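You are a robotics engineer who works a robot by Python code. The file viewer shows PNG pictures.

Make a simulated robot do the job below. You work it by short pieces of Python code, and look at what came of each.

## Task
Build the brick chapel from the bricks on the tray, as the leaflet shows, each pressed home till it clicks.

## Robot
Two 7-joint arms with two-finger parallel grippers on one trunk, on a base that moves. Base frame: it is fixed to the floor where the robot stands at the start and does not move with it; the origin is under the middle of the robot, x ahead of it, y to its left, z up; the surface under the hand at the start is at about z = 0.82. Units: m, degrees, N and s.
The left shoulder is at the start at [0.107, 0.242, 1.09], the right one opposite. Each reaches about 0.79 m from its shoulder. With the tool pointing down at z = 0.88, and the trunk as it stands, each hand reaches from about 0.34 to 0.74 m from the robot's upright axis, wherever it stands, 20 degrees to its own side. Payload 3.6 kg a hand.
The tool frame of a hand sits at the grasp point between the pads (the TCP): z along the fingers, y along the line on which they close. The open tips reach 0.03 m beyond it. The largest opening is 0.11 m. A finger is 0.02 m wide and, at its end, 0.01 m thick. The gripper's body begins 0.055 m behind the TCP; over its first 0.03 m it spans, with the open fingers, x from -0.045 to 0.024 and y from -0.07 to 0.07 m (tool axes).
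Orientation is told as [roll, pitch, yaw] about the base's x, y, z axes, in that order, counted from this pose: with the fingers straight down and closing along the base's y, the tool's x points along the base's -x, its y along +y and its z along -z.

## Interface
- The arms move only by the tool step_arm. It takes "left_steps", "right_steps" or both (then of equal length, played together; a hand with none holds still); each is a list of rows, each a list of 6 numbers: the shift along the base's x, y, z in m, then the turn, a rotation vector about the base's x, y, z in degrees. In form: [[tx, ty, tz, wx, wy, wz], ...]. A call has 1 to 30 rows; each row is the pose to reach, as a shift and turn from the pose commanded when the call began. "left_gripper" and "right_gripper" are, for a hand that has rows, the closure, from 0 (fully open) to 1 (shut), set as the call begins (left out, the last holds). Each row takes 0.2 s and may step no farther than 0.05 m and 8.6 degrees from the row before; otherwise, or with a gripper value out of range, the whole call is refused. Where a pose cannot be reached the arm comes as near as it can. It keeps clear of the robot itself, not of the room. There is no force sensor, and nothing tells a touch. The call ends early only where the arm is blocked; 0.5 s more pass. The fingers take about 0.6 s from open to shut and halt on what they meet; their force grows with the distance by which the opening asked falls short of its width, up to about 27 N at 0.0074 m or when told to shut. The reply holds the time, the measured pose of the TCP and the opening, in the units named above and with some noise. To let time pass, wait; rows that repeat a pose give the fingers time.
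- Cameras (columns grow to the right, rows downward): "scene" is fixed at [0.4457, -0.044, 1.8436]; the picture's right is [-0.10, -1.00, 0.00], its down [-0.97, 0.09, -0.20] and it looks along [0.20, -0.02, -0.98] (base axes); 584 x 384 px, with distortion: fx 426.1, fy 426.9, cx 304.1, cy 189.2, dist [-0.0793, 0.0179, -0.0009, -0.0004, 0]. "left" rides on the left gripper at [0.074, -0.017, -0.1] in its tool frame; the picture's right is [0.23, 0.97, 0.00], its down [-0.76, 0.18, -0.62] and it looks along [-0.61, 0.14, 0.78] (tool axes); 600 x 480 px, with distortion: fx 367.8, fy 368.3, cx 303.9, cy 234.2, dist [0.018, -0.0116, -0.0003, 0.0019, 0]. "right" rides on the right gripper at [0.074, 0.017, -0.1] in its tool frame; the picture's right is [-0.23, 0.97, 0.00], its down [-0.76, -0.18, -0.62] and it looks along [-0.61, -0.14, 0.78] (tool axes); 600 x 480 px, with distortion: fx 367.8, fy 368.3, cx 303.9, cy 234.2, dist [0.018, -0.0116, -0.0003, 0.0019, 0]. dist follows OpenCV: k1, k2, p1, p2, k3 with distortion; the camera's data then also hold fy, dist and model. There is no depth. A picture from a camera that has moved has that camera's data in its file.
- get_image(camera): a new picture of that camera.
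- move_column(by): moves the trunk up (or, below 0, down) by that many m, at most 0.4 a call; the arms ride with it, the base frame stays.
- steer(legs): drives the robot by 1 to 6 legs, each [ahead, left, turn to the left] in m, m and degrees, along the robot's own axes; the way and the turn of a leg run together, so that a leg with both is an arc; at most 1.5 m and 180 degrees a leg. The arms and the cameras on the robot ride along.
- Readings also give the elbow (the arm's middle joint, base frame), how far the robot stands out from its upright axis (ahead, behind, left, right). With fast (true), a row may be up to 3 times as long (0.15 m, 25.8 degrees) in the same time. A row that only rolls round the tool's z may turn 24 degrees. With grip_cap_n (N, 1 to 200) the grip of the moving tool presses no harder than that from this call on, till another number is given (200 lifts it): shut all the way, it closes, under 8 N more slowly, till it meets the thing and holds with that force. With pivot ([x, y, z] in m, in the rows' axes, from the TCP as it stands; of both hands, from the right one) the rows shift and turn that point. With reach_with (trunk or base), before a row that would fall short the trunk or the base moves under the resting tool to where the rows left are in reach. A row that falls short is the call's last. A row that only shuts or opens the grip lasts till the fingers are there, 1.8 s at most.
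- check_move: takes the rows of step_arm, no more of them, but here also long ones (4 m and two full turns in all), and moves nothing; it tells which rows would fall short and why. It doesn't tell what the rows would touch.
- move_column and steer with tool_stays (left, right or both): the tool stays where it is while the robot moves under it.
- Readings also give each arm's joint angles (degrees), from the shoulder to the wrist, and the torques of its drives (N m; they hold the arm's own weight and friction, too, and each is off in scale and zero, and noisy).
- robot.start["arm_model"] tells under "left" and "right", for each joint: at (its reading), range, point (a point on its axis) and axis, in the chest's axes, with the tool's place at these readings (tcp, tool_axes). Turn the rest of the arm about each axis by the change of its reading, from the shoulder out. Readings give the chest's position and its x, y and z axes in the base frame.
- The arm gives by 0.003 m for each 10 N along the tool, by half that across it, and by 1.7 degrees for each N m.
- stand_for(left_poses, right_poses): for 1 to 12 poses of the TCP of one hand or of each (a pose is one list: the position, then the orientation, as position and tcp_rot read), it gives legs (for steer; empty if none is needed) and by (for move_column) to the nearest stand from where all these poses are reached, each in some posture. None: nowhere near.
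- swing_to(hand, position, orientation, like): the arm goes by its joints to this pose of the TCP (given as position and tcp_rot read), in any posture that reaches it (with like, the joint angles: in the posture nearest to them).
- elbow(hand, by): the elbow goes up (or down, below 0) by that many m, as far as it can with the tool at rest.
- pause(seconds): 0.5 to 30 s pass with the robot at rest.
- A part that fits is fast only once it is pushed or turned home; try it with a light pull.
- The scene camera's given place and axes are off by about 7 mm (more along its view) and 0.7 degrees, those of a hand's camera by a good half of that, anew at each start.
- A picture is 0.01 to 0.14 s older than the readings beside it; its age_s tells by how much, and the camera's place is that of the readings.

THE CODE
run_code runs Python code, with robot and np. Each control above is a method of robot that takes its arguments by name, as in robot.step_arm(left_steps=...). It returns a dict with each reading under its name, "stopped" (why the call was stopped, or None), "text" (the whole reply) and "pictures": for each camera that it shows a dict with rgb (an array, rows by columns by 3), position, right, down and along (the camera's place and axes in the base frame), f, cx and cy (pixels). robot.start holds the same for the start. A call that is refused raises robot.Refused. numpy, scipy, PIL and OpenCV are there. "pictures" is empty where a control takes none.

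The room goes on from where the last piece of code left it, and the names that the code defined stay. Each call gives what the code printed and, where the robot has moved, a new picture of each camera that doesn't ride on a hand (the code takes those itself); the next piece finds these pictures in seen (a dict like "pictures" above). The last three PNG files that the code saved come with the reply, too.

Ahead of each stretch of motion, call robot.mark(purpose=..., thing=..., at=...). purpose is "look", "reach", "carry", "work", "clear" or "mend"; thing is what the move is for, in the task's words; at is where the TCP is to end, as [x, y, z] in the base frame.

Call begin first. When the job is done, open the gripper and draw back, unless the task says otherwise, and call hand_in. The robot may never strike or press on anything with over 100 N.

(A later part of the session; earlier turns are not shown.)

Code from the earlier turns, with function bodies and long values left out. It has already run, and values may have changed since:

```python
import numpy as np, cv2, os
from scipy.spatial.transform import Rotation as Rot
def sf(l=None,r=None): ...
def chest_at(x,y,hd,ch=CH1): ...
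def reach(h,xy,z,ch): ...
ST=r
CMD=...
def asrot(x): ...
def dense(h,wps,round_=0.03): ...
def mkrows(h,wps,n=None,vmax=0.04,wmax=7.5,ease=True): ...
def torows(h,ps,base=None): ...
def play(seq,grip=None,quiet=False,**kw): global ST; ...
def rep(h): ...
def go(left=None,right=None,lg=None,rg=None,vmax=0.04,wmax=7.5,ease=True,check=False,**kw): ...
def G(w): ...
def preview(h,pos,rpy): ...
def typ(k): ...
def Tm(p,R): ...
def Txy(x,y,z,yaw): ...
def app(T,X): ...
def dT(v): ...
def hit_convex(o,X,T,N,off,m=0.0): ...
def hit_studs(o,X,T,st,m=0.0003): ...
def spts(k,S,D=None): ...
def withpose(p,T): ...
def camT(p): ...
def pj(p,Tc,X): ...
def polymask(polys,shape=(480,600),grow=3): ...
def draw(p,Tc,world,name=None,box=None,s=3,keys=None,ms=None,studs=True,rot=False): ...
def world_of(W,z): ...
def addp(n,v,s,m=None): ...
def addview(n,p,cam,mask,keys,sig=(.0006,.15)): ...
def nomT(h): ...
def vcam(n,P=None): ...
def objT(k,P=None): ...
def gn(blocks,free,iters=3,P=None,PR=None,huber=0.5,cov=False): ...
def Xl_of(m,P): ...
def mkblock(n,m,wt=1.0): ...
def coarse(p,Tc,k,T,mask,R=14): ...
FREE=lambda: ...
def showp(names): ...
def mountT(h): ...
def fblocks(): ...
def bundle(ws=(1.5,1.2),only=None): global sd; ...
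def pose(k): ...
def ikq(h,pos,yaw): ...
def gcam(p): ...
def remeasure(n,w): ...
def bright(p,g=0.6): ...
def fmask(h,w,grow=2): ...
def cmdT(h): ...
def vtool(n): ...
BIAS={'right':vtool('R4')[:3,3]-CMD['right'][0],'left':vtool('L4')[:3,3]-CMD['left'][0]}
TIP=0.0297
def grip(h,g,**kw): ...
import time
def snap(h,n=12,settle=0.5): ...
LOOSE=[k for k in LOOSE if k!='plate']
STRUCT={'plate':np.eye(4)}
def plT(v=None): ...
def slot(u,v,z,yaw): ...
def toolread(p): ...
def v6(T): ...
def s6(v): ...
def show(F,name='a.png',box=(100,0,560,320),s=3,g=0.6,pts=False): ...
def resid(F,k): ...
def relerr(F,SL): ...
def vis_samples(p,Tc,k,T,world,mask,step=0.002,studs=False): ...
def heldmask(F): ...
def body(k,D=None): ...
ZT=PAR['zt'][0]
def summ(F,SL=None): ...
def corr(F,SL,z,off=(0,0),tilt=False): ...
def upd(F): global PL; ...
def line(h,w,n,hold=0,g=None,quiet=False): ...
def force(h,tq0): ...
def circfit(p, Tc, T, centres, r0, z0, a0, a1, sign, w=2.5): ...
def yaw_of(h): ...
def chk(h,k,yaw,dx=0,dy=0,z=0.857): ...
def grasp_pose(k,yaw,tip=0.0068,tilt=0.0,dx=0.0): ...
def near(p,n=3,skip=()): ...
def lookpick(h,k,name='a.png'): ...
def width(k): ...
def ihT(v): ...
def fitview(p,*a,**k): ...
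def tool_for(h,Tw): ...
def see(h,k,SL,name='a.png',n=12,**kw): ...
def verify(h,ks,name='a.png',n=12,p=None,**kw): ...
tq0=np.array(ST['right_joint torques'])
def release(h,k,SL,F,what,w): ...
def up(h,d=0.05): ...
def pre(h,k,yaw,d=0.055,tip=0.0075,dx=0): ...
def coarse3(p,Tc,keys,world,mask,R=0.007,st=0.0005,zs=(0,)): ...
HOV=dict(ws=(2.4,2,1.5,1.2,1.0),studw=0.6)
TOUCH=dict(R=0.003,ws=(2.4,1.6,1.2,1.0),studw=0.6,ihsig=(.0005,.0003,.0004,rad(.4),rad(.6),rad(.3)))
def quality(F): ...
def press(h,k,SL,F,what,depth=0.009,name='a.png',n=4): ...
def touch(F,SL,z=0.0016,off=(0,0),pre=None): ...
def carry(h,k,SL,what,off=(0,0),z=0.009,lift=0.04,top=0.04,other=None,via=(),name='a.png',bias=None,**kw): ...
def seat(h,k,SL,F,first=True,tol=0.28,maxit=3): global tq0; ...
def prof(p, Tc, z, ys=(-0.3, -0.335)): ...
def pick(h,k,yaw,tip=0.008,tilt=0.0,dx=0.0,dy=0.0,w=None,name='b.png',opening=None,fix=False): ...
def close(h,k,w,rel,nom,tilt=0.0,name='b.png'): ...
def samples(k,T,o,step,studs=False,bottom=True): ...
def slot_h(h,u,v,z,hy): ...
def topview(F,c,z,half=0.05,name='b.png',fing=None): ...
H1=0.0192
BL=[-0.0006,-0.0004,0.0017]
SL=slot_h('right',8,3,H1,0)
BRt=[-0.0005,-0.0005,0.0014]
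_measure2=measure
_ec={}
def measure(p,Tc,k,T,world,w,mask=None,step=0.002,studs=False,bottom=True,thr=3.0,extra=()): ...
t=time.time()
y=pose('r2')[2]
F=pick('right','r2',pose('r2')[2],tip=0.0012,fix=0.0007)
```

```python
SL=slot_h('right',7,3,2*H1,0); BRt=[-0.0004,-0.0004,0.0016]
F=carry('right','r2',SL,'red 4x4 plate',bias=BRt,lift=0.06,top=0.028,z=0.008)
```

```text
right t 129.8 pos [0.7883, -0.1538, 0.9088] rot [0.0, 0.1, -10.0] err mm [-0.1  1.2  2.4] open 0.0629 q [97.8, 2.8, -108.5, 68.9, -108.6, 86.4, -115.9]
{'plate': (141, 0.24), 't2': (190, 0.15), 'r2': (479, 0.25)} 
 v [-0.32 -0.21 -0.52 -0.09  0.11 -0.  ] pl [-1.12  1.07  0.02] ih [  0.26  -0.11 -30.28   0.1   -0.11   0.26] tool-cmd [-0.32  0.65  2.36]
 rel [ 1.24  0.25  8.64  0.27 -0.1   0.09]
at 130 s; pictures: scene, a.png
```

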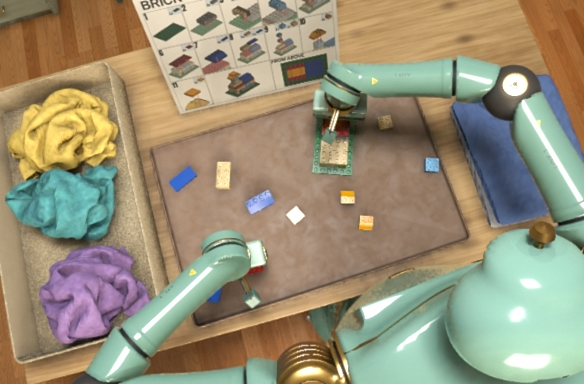

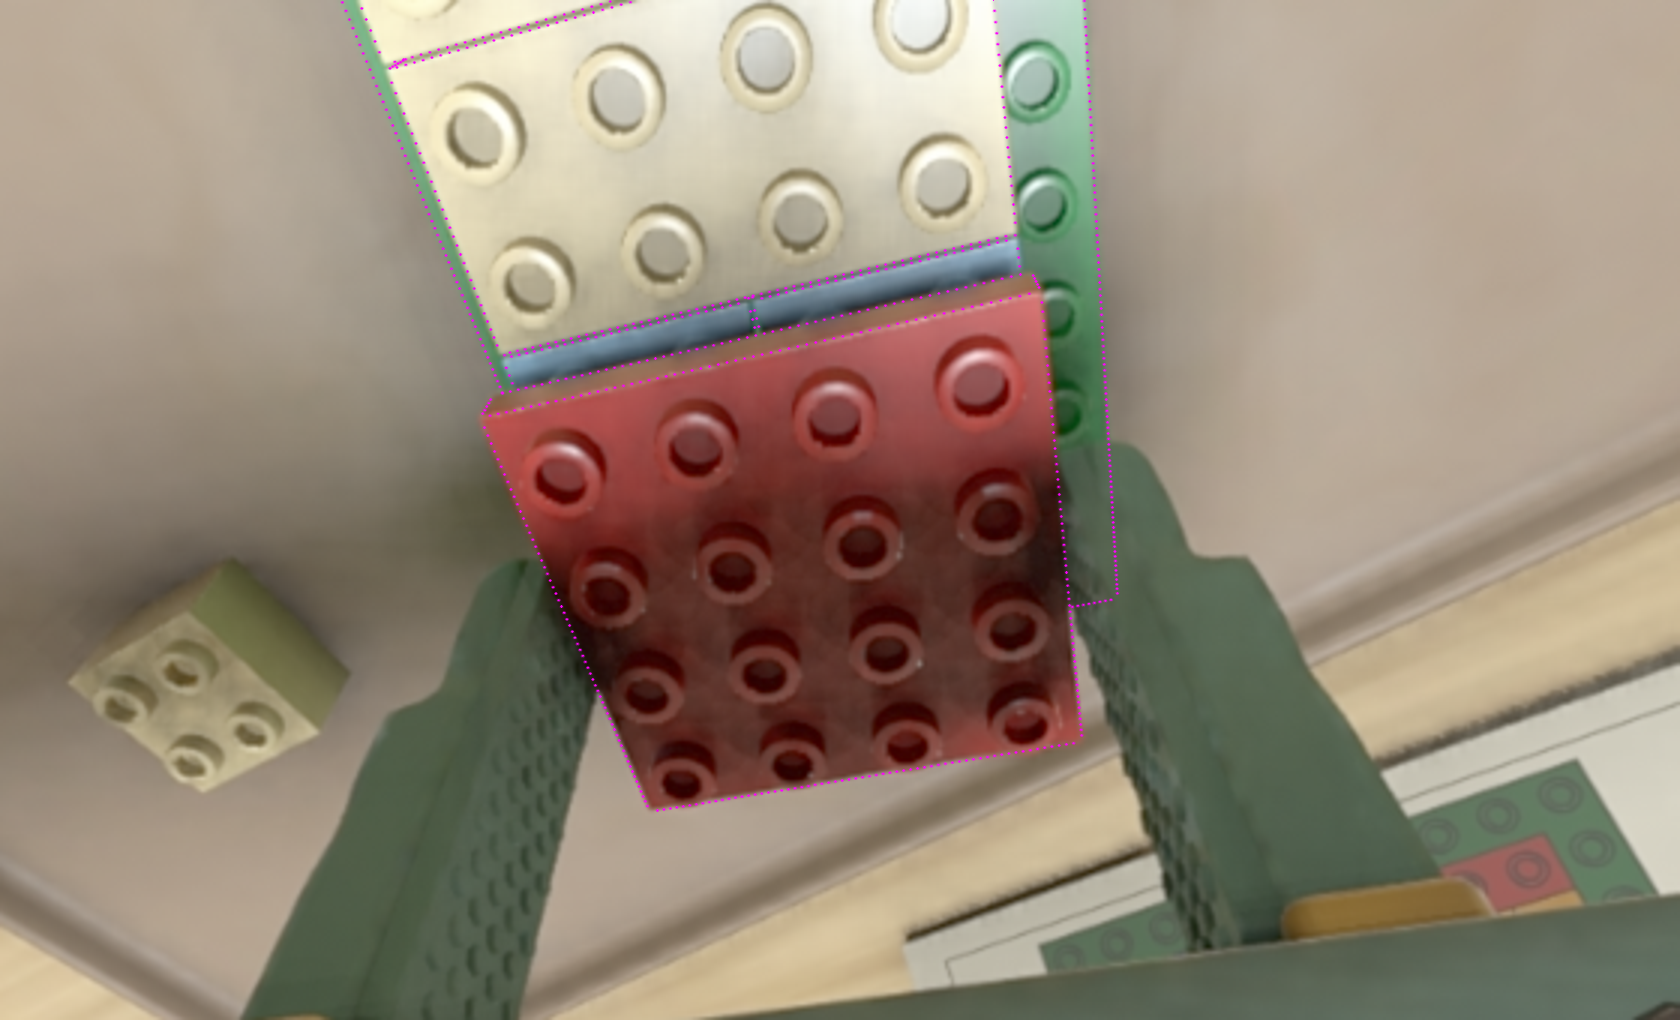

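```python
F=seat('right','r2',SL,F)
F=press('right','r2',SL,F,'red 4x4 plate',depth=0.014,n=5)
```

```text
{'plate': (135, 0.23), 't2': (193, 0.17), 't4': (9, 0.13), 'r2': (480, 0.28)} 
 v [ 0.43  0.19  0.04 -0.15  0.14  0.01] pl [ 1.57 -1.04  0.02] ih [  0.21  -0.09 -30.24   0.14  -0.11   0.26] tool-cmd [ 1.36 -0.43  4.38]
 rel [ 0.09 -0.04  3.66  0.27 -0.16  0.03]
{'plate': (132, 0.22), 't2': (197, 0.15), 't4': (9, 0.07), 'r2': (465, 0.26)} 
 v [-0.41  0.13 -1.6  -0.24  0.06  0.01] pl [-1.67 -0.23  0.03] ih [  0.19  -0.08 -29.25   0.1    0.18   0.26] tool-cmd [-0.51 -0.74 16.91]
 rel [ 0.06 -0.03  2.91  0.49 -0.22 -0.02]
force [ -0.2   5.3 -35.3] open 0.0623
at 132 s; pictures: scene, a.png
```

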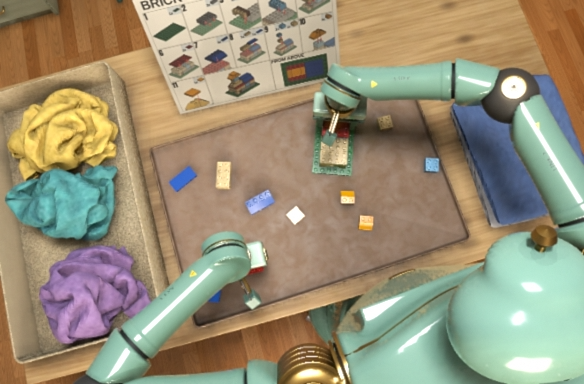

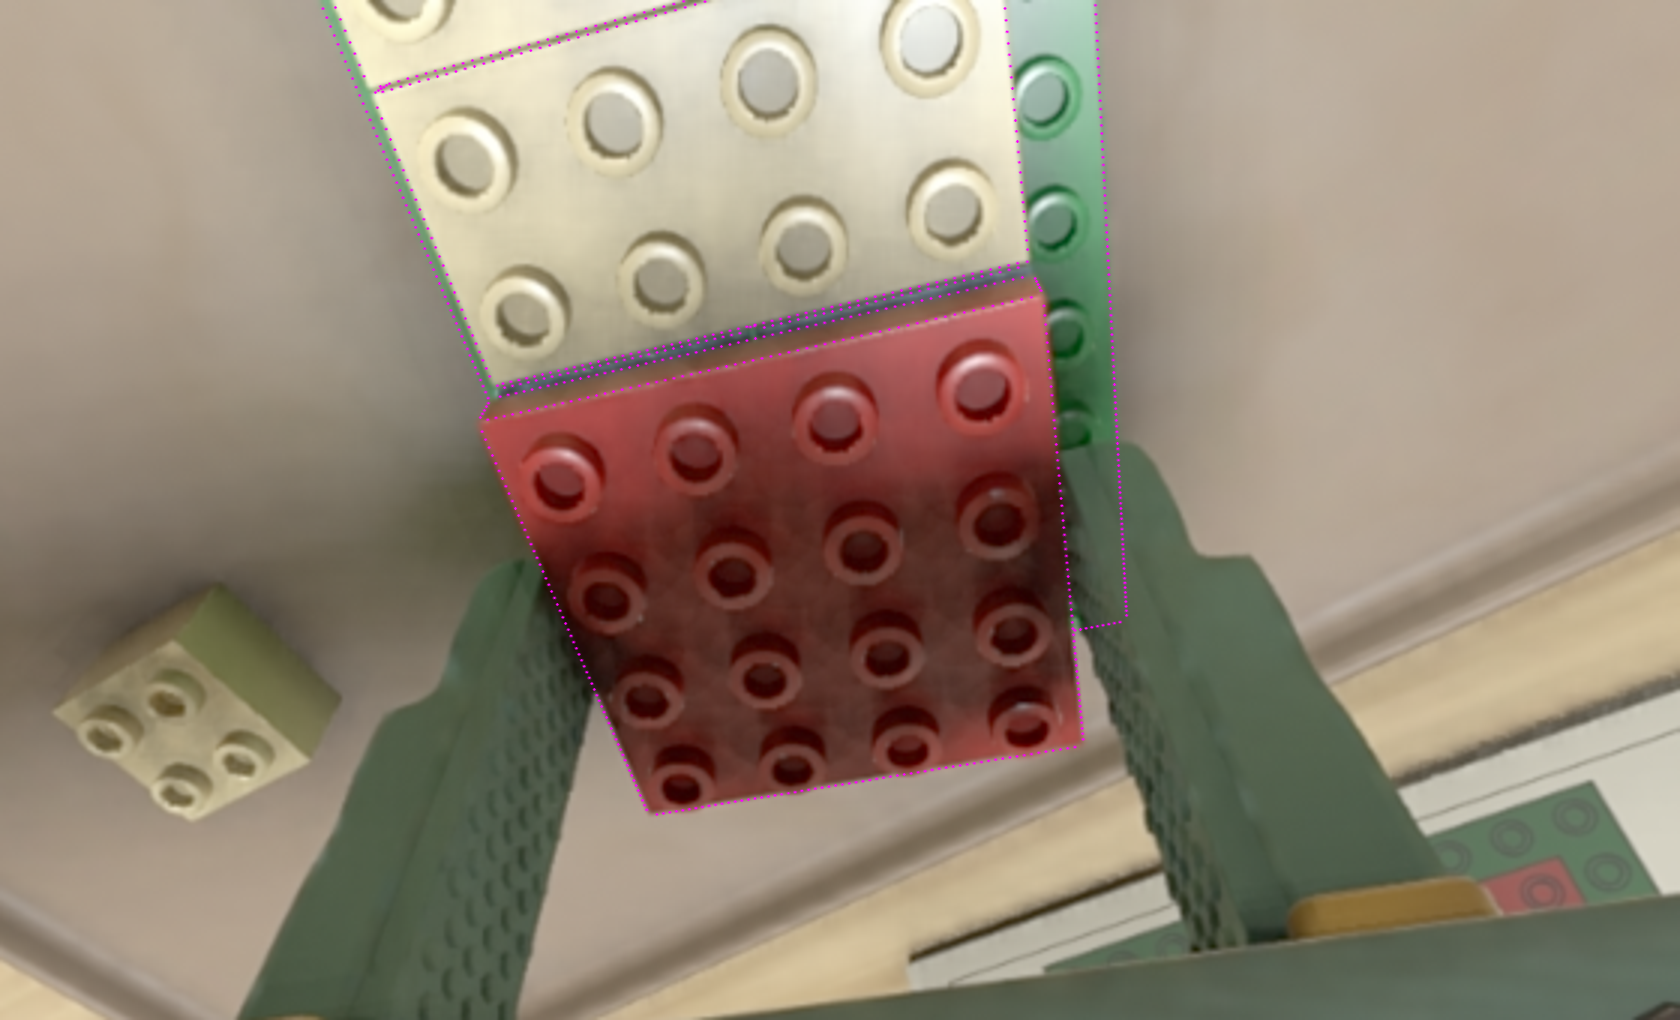

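```python
release('right','r2',SL,F,'red 4x4 plate',0.073)
def thumb_ready(h,k,SL,what,zpart,dxy=(0,0),studs=True,rise=0.017,bias=None):
    """rise, shut the fingers and come to rest on top of the part"""
    b=np.array(BIAS[h] if bias is None else bias); Tw=plT()@SL; top=body(k)['H']+(0.004 if studs else 0)+zpart
    tgt=app(Tw,np.array([[dxy[0],dxy[1],top+0.0302]]))[0]; Rr=CMD[h][1]
    robot.mark(purpose='work',thing=what,at=list(tgt-[0,0,zpart]))
    line(h,(np.r_[CMD[h][0][:2],tgt[2]-b[2]+0.005],Rr),2,quiet=True)
    play({h:[(tgt-b+[0,0,0.005],Rr)]*2+[(tgt-b+[0,0,0.002],Rr),(tgt-b-[0,0,0.002],Rr)]},{h:1.0})
    return tgt-b
def chk_seat(h,k,name=None,z0=None):
    if z0 is not None: keep=STRUCT[k].copy(); STRUCT[k]=keep@Tm([0,0,z0],np.eye(3))
    try: F=verify(h,[k],name,R=0.003,ws=(2.4,2,1.6,1.2,1.0))
    finally:
        if z0 is not None: STRUCT[k]=keep
    F['seat']=F['P']['f'+k][2]+(z0 or 0); print('  height over seat mm %.2f'%(F['seat']*1000),'force',force(h,tq0)); return F
c0=thumb_ready('right','r2',SL,'red 4x4 plate',0.0029,bias=[0.0003,-0.0003,0.0018])
F=chk_seat('right','r2','a.png',0.0029)
```

```text
right t 135.8 pos [0.7866, -0.1564, 0.9123] rot [0.0, -0.2, -10.1] err mm [-0.1 -1.   2.8] open 0.0 q [98.1, 3.4, -107.2, 69.9, -109.9, 87.9, -115.8]
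{'plate': (212, 0.2), 't2': (189, 0.16), 'r2': (309, 0.21)} 
 v [-0.08 -0.1   0.26 -0.12  0.09 -0.  ] pl [-0.26  0.46 -0.06]  tool-cmd [ 0.11 -0.21  4.18]
  seat r2 [-0.06  0.    0.04  0.17 -0.09 -0.04] +- [0.13 0.08 0.21 0.33 0.33 0.13]
  height over seat mm 2.94 force [-1.1  4.  -8.9]
at 136 s; pictures: scene, a.png
```

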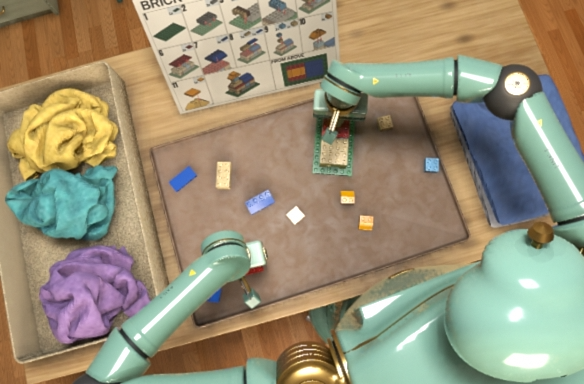

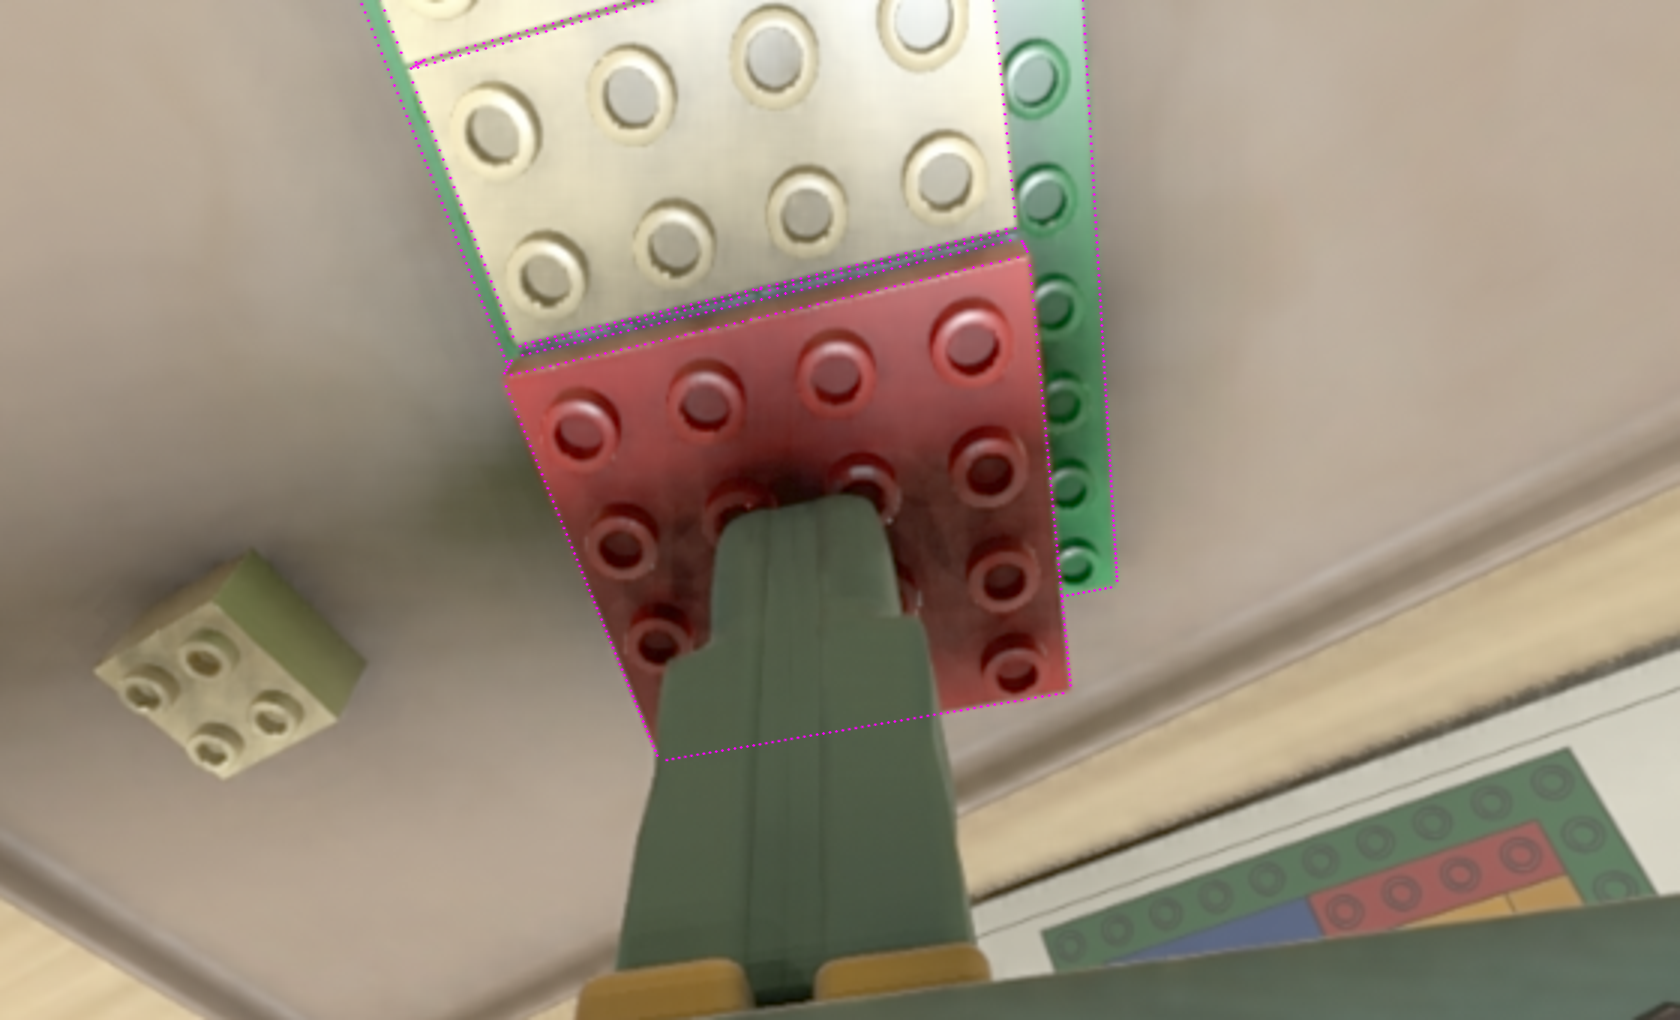

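```python
line('right',(c0-[0,0,0.019],CMD['right'][1]),5)
F=chk_seat('right','r2','a.png',0.0015)
```

```text
right t 137.0 pos [0.7863, -0.1564, 0.9121] rot [0.1, -0.4, -10.2] err mm [-0.4 -1.  19.6] open 0.0 q [97.8, 3.1, -107.3, 69.2, -109.9, 87.6, -116.0]
{'plate': (206, 0.17), 't2': (189, 0.14), 'r2': (306, 0.21)} 
 v [-0.12  0.18  0.14 -0.11  0.04  0.01] pl [-0.6  -0.61  0.13]  tool-cmd [-0.66 -0.83 21.06]
  seat r2 [-0.08  0.    1.36  0.22 -0.12 -0.06] +- [0.14 0.08 0.21 0.33 0.34 0.13]
  height over seat mm 2.86 force [  2.1  12.1 -51.2]
at 137 s; pictures: scene, a.png
```

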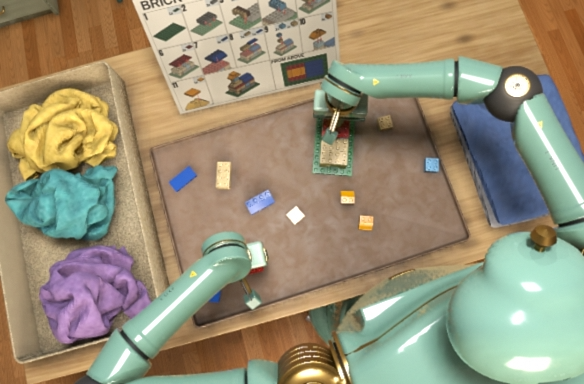

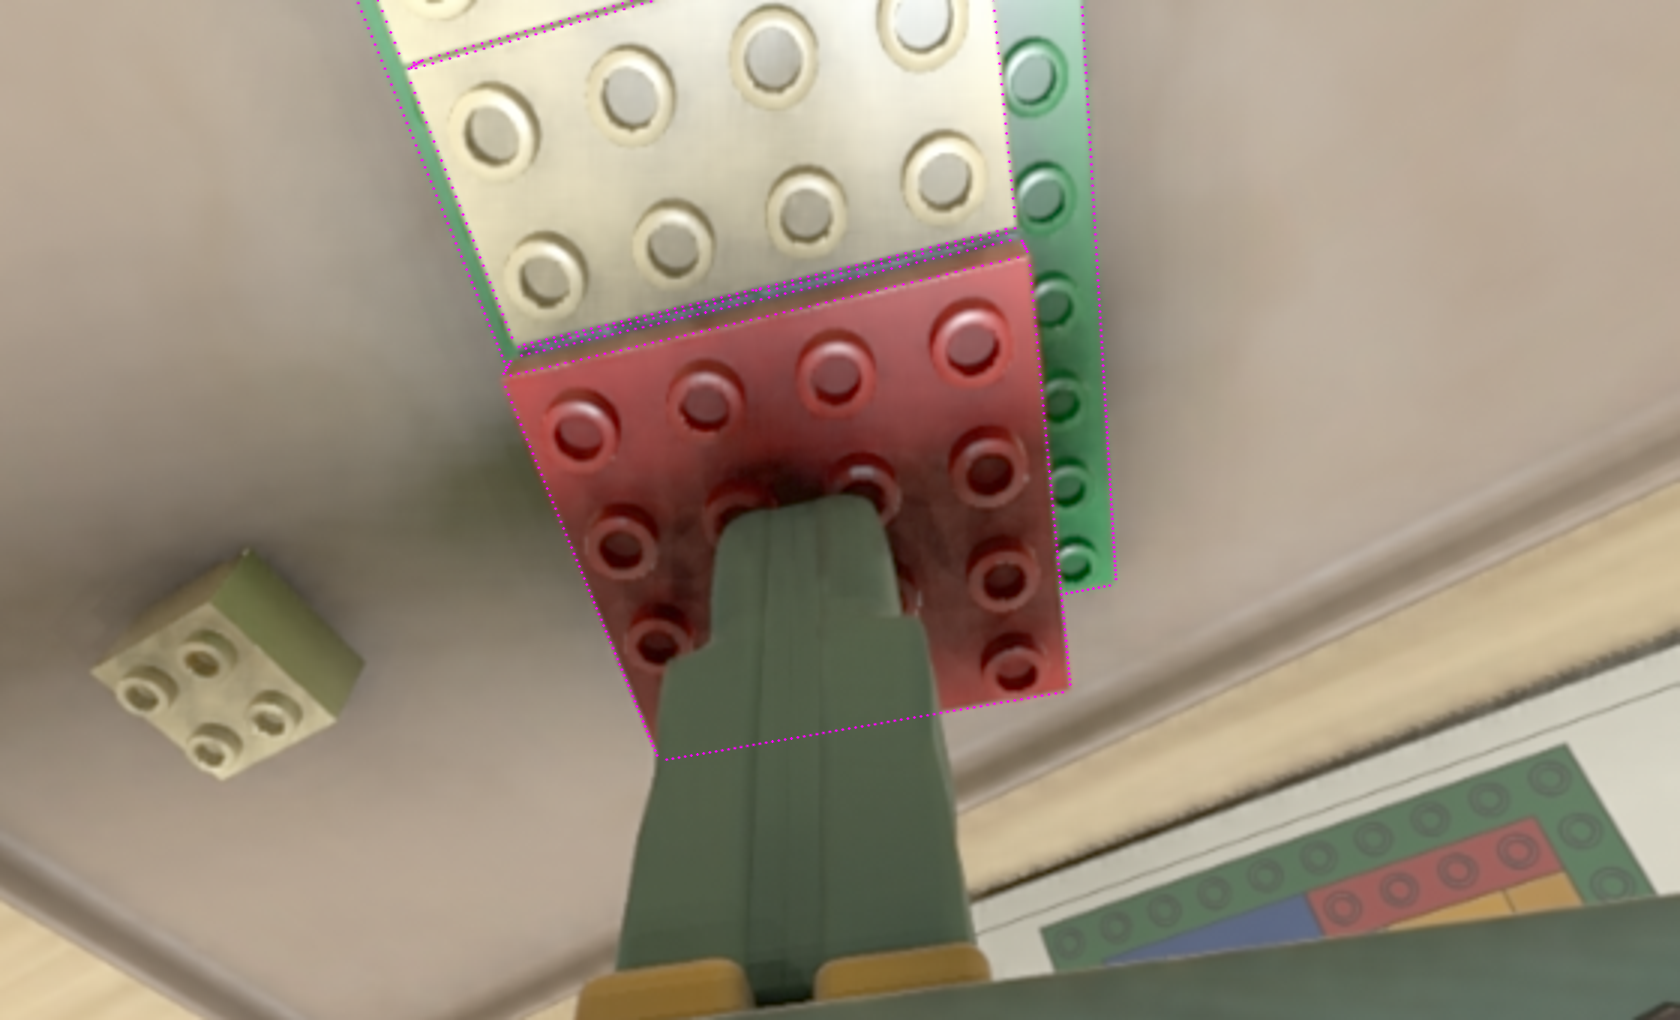

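```python
line('right',(c0-[0,0,0.0228],CMD['right'][1]),2)
F=chk_seat('right','r2','a.png',0.0015)
```

```text
right t 137.7 pos [0.7868, -0.1562, 0.9094] rot [0.2, -0.5, -10.2] err mm [ 0.1 -0.8 20.7] open 0.0 q [97.6, 3.0, -107.4, 69.0, -110.0, 87.3, -116.0]
{'plate': (218, 0.22), 't2': (188, 0.15), 'r2': (324, 0.21)} 
 v [ 0.23 -0.13  0.77 -0.14  0.06 -0.  ] pl [ 0.95  0.34 -0.  ]  tool-cmd [ 0.22 -0.51 22.16]
  seat r2 [-0.17  0.03 -1.3   0.47  0.08 -0.08] +- [0.13 0.08 0.21 0.32 0.32 0.13]
  height over seat mm 0.20 force [  0.2   9.2 -50.7]
at 138 s; pictures: scene, a.png
```

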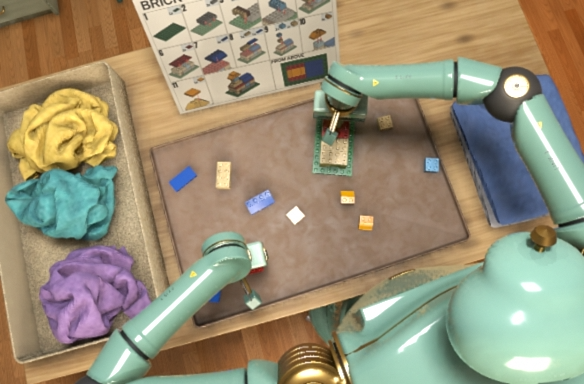

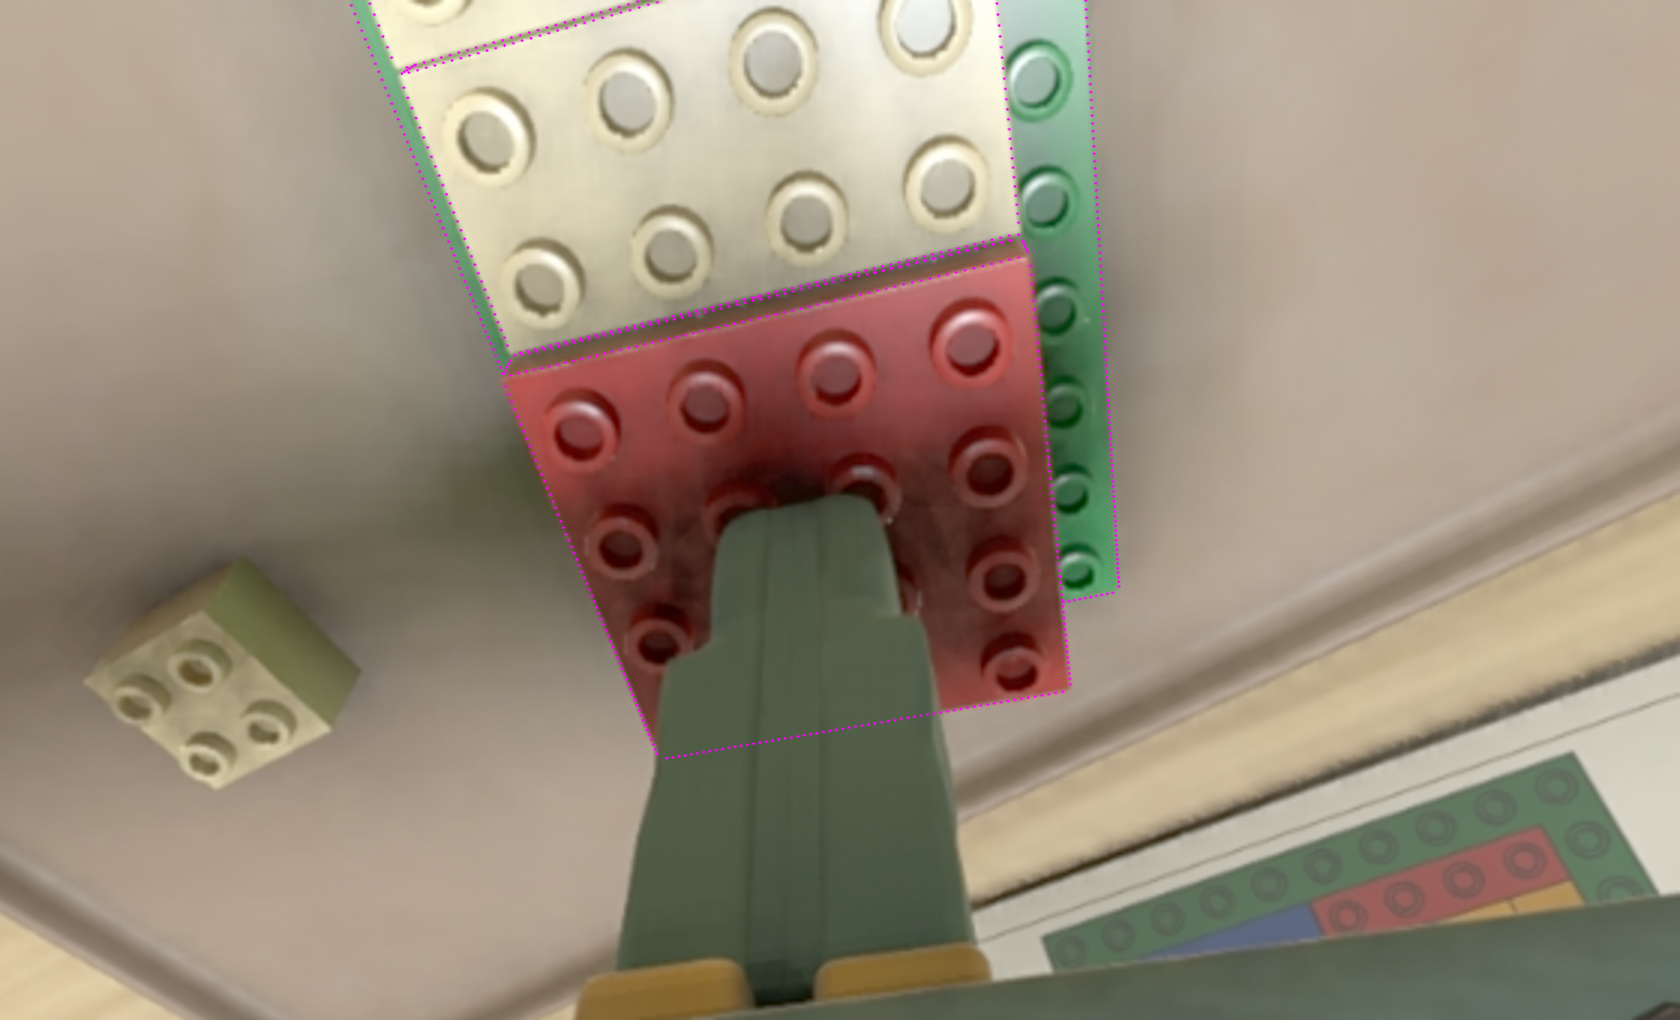

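```python
print(HOV,TOUCH,TIP,ZT)
for k in LOOSE: print(k,pose(k))
```

```text
{'ws': (2.4, 2, 1.5, 1.2, 1.0), 'studw': 0.6} {'R': 0.003, 'ws': (2.4, 1.6, 1.2, 1.0), 'studw': 0.6, 'ihsig': (0.0005, 0.0003, 0.0004, np.float64(0.006981317007977318), np.float64(0.010471975511965976), np.float64(0.005235987755982988))} 0.0297 0.8249968017641639
t1 [ 0.6981  0.1244 83.3607]
t22 [ 0.792  -0.2801  7.0311]
b3 [ 0.675  -0.3792 -9.2406]
r1 [0.4907 0.0827 8.2532]
s1 [ 0.6245  0.0422 23.4263]
s2 [ 0.4361  0.163  77.2608]
tile [ 0.7009  0.2258 34.7043]
o1 [  0.6164  -0.1665 173.0862]
o2 [ 0.5514 -0.2031 -9.9486]
otile [  0.5859  -0.0391 -54.603 ]
at 138 s; pictures: none, as the robot has not moved
```

```python
robot.mark(purpose='clear',thing='red plate',at=[0.78,-0.39,0.96])
c=CMD['right'][0]
go(right=[(c+[0,0,0.022],CMD['right'][1]),(c+[0,0,0.06],CMD['right'][1]),(np.array([0.78,-0.39,0.96]),Rot.from_euler('z',0,degrees=True))])
F=lookpick('left','r1')
topview(F,pose('r1'),0.0064,fing=(pose('r1')[2],0.082,0,0),half=0.07)
print(pose('r1'),ST['left_opening'], typ('r1'), typ('r2'), width('r1'))
```

```text
right t 140.2 pos [0.7783, -0.3903, 0.9613] rot [-0.1, 0.1, -0.1] err mm [-1.7 -0.3  1.3] open 0.0 q [111.6, 45.7, -114.3, 110.0, -111.4, 87.3, -129.7]
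r1 {'r1': (509, 0.24), 's2': (265, 0.13), 's1': (90, 0.11), 'otile': (65, 0.25)} shift [-0.13 -0.12  0.09] tool-cmd [-1.07  0.19  2.18]
[0.4906 0.0826 8.3481] 0.0815 (4, 4, 'h', 'b') (4, 4, 'h', 'b') 0.0635
at 140 s; pictures: scene, a.png, b.png
```

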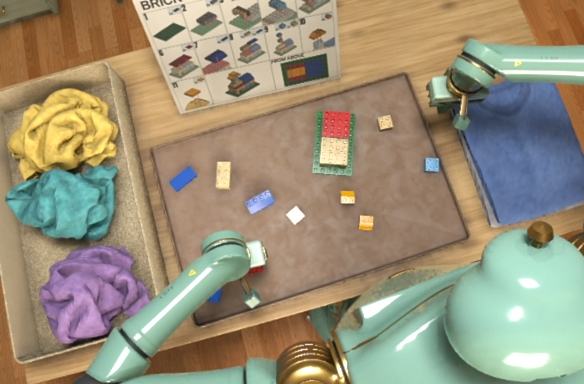

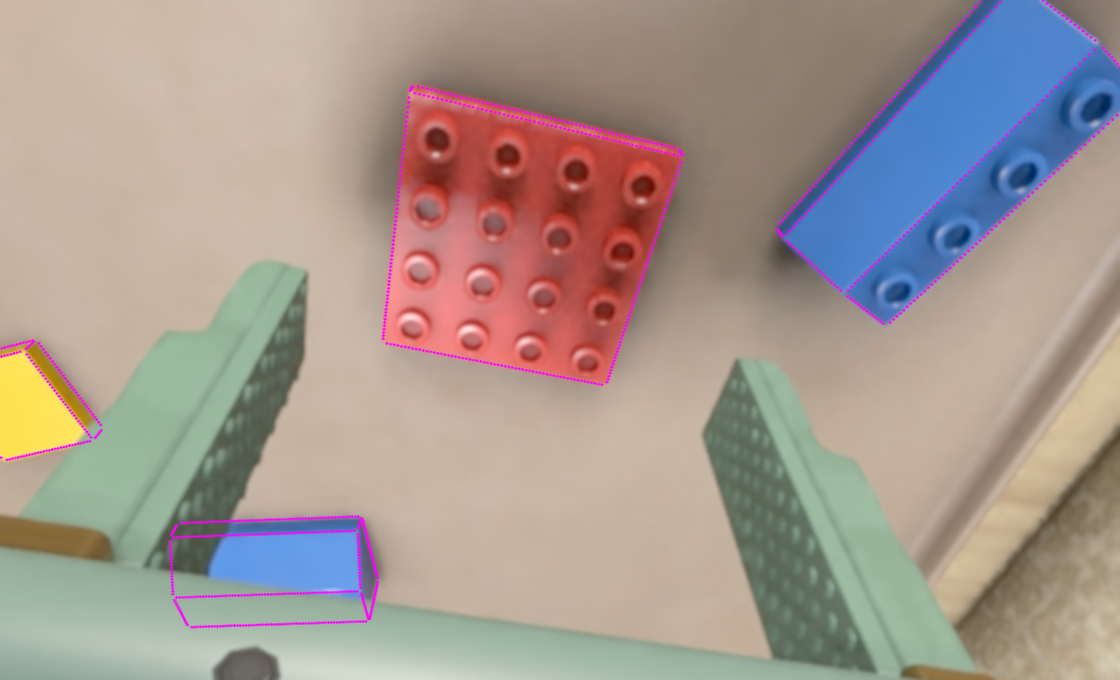

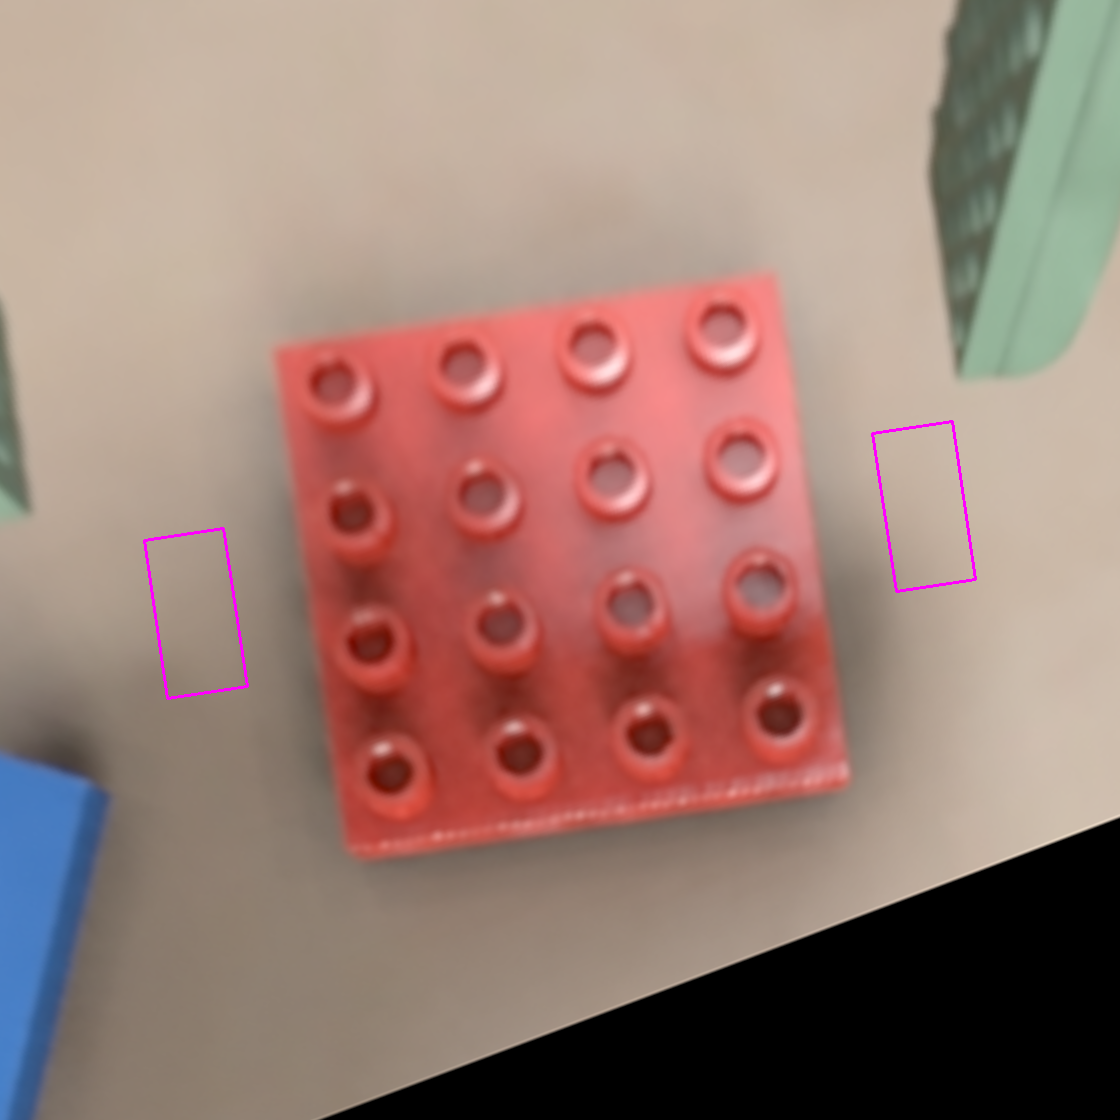

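```python
y=pose('r1')[2]
robot.mark(purpose='reach',thing='red plate',at=list(grasp_pose('r1',y,0.002)[0]))
F=pick('left','r1',y,tip=0.002)
```

```text
before closing {'r1': (488, 0.24), 's2': (146, 0.12)} in hand [  0.28   0.75 -31.02   0.17   0.07   0.29] nominal [  0.   -0.  -31.7   0.    0.   -0. ]
left t 142.4 pos [0.4904, 0.0836, 0.8565] rot [-0.3, 0.1, 8.5] err mm [-1.2  1.2  2. ] open 0.0629 q [98.7, 76.2, -126.1, 136.8, 84.8, -78.3, 82.9]
held {'s2': (146, 0.1), 'r1': (443, 0.27)} [ -0.23   0.13 -30.94   0.11   0.28  -0.01] over tray 0.24
at 142 s; pictures: scene, b.png
```

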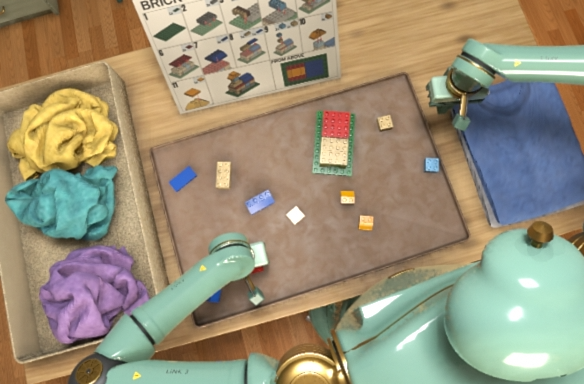

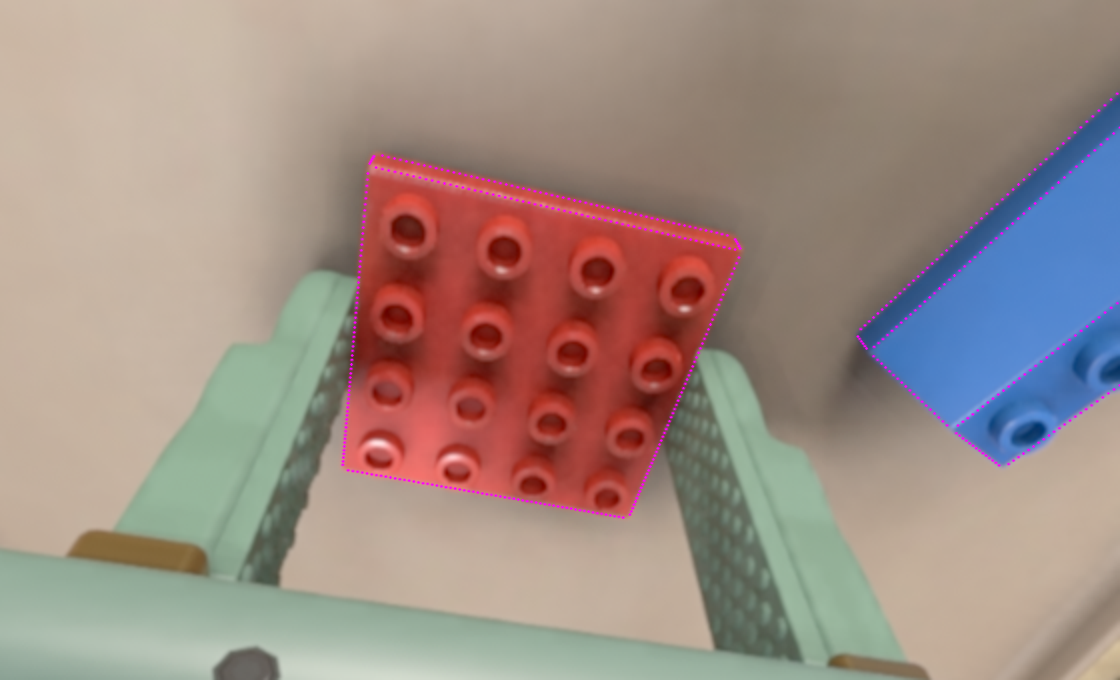

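```python
SL=slot_h('left',3,3,2*H1,0)
F=carry('left','r1',SL,'red plate',off=(-0.004,0),bias=BL,lift=0.05,top=0.035)
```

```text
left t 145.1 pos [0.7194, -0.1456, 0.9084] rot [0.1, 0.0, -9.8] err mm [-1.5 -1.9  0.4] open 0.0629 q [99.2, 15.3, -107.7, 94.0, 114.8, -86.1, 79.7]
{'plate': (405, 0.32), 'arch': (74, 0.29), 't4': (59, 0.31), 'r2': (294, 0.32), 'r1': (471, 0.22)} 
 v [ 0.03 -0.16 -1.8  -0.14 -0.17 -0.  ] pl [ 0.21  0.61 -0.16] ih [ -0.4    0.12 -30.81  -0.02   0.04  -0.03] tool-cmd [ 0.37 -1.65  2.26]
 rel [-3.04 -1.78  9.69  0.05 -0.07  0.15]
at 145 s; pictures: scene, a.png
```

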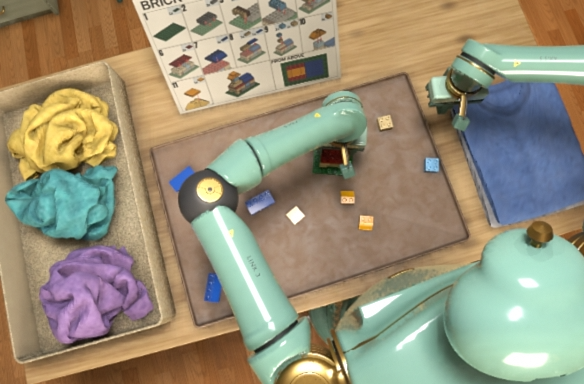

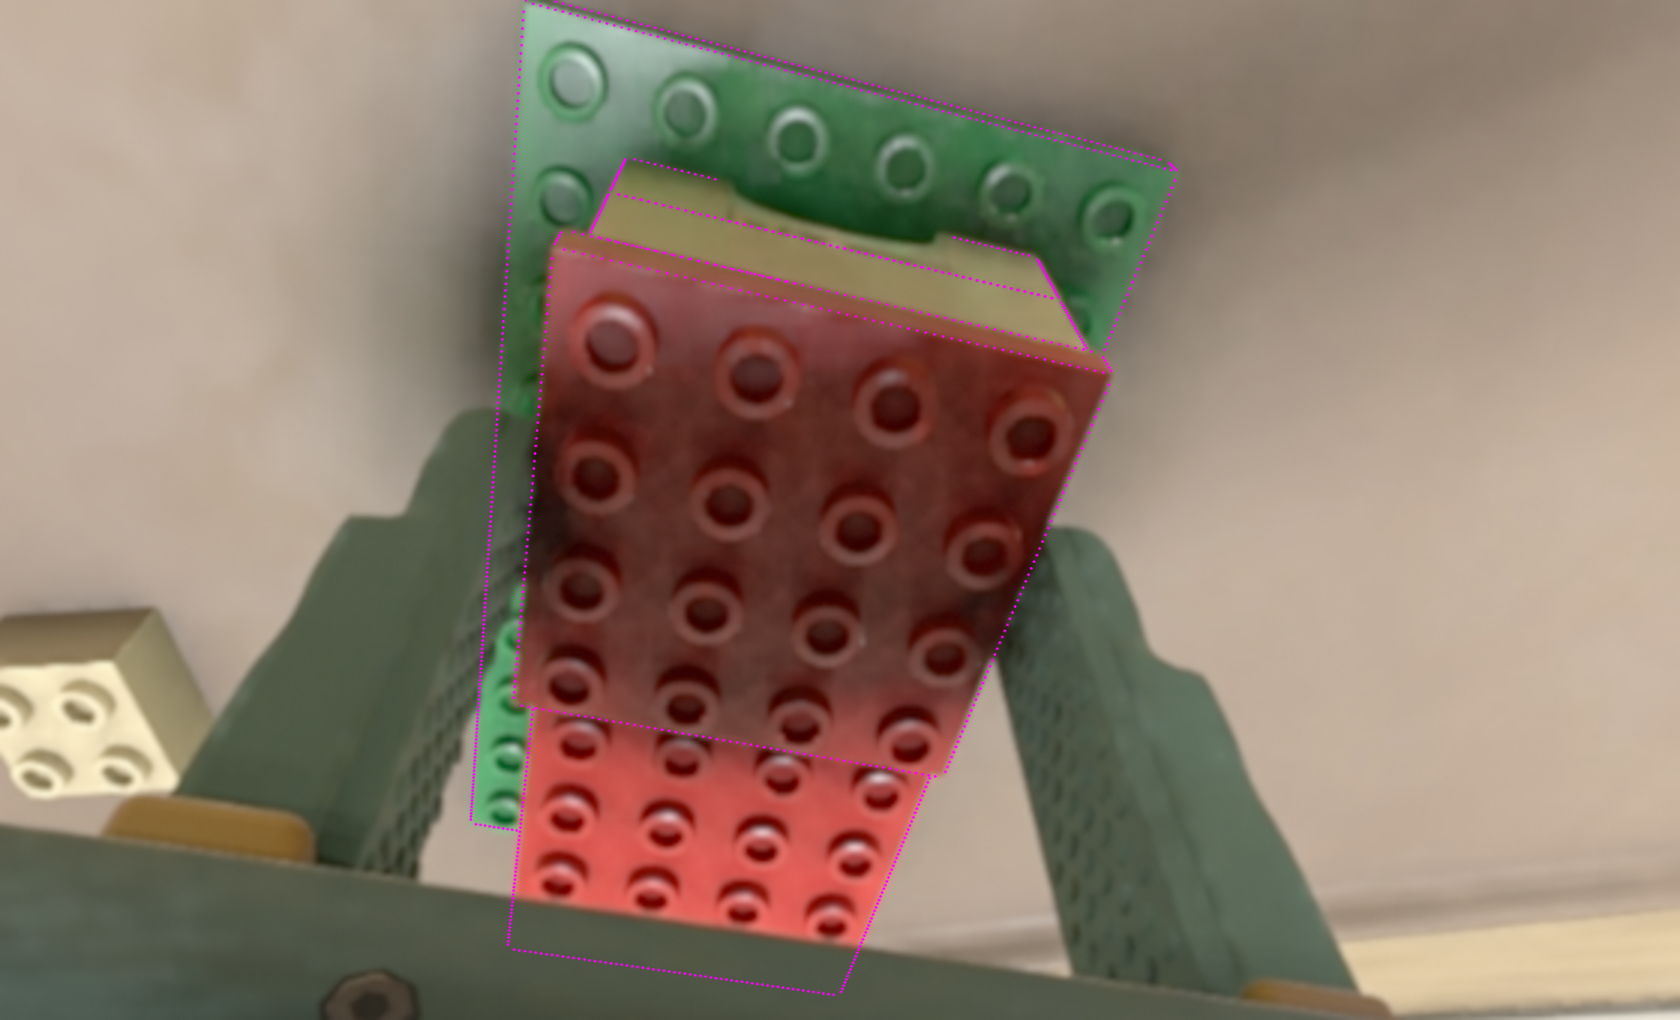

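```python
F=seat('left','r1',SL,F)
show(F,'a.png',box=(40,0,600,340),s=2)
```

```text
{'plate': (387, 0.29), 'arch': (72, 0.25), 't4': (56, 0.35), 'r2': (252, 0.28), 'r1': (451, 0.2)} 
 v [-0.05  0.05 -1.35 -0.14 -0.15 -0.  ] pl [-0.24 -0.19 -0.07] ih [ -0.37   0.1  -30.78  -0.11  -0.09  -0.09] tool-cmd [-0.46 -1.01  4.6 ]
 rel [-0.65  0.58  3.97 -0.18 -0.29 -0.02]
{'plate': (389, 0.28), 'arch': (75, 0.21), 't4': (59, 0.28), 'r2': (252, 0.27), 'r1': (455, 0.2)} 
 v [-0.02  0.01 -1.36 -0.1  -0.11  0.  ] pl [-0.09 -0.03  0.04] ih [ -0.38   0.09 -30.76  -0.14  -0.11  -0.11] tool-cmd [-1.29 -0.    3.08]
 rel [-0.57  0.54  3.96 -0.23 -0.24 -0.08]
force [ 0.9 -0.2 -1.7]
{'plate': (398, 0.26), 'arch': (75, 0.3), 't4': (98, 0.18), 'r2': (252, 0.27), 'r1': (494, 0.19)} 
 v [ 0.12  0.15 -0.94 -0.09 -0.05 -0.  ] pl [ 0.38 -0.67  0.04] ih [ -0.27   0.12 -30.87  -0.12  -0.1   -0.07] tool-cmd [-1.08 -0.34  1.7 ]
 rel [ 0.16  0.04  3.35 -0.2  -0.1  -0.05]
force [ 1.3 -1.3 -0.3]
at 147 s; pictures: scene, a.png
```

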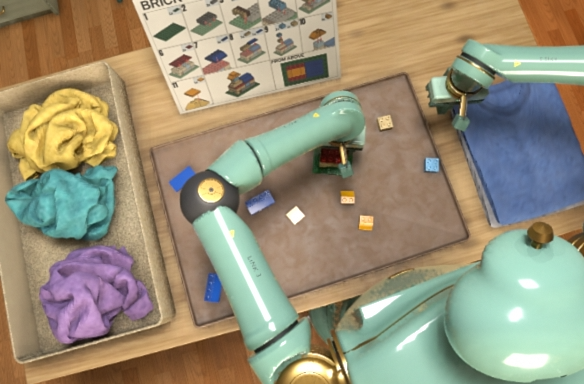

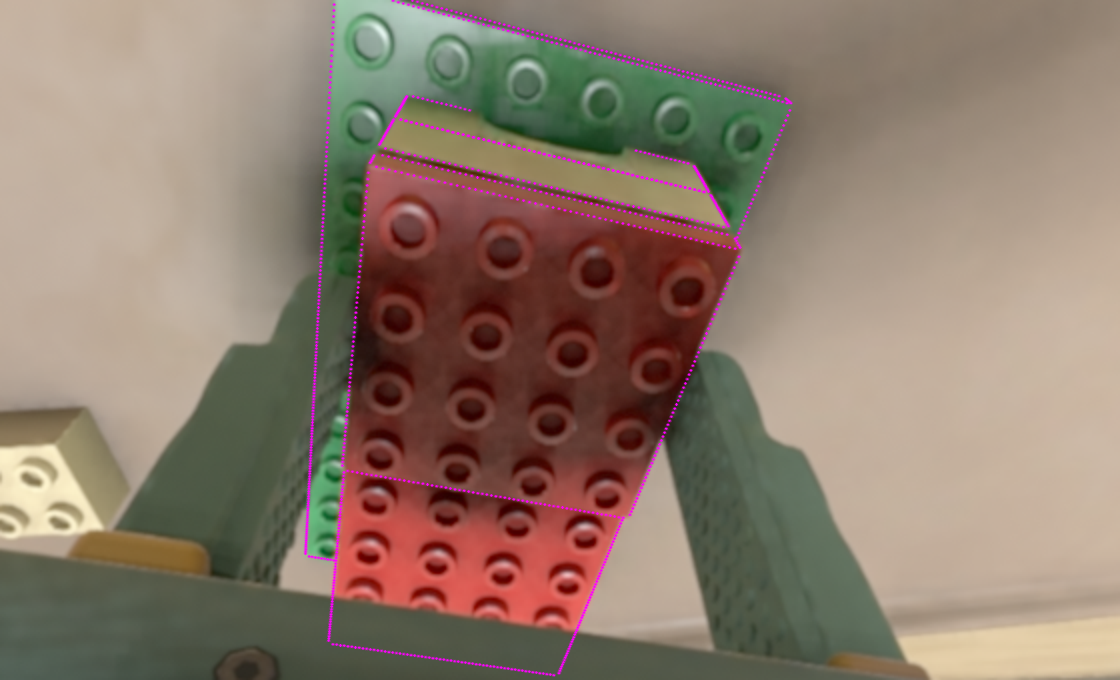

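```python
F=press('left','r1',SL,F,'red plate',depth=0.003,n=2,name=None)
```

```text
{'plate': (396, 0.26), 'arch': (78, 0.39), 't4': (100, 0.19), 'r2': (252, 0.27), 'r1': (494, 0.2)} 
 v [ 0.05  0.04 -0.99 -0.13 -0.02 -0.  ] pl [ 0.18 -0.19 -0.  ] ih [ -0.26   0.13 -30.88  -0.09  -0.1   -0.06] tool-cmd [-0.91 -0.58  7.29]
 rel [ 0.17  0.04  3.28 -0.08 -0.13 -0.04]
force [  3.3  -2.  -12.2] open 0.0629
at 147 s; pictures: scene
```

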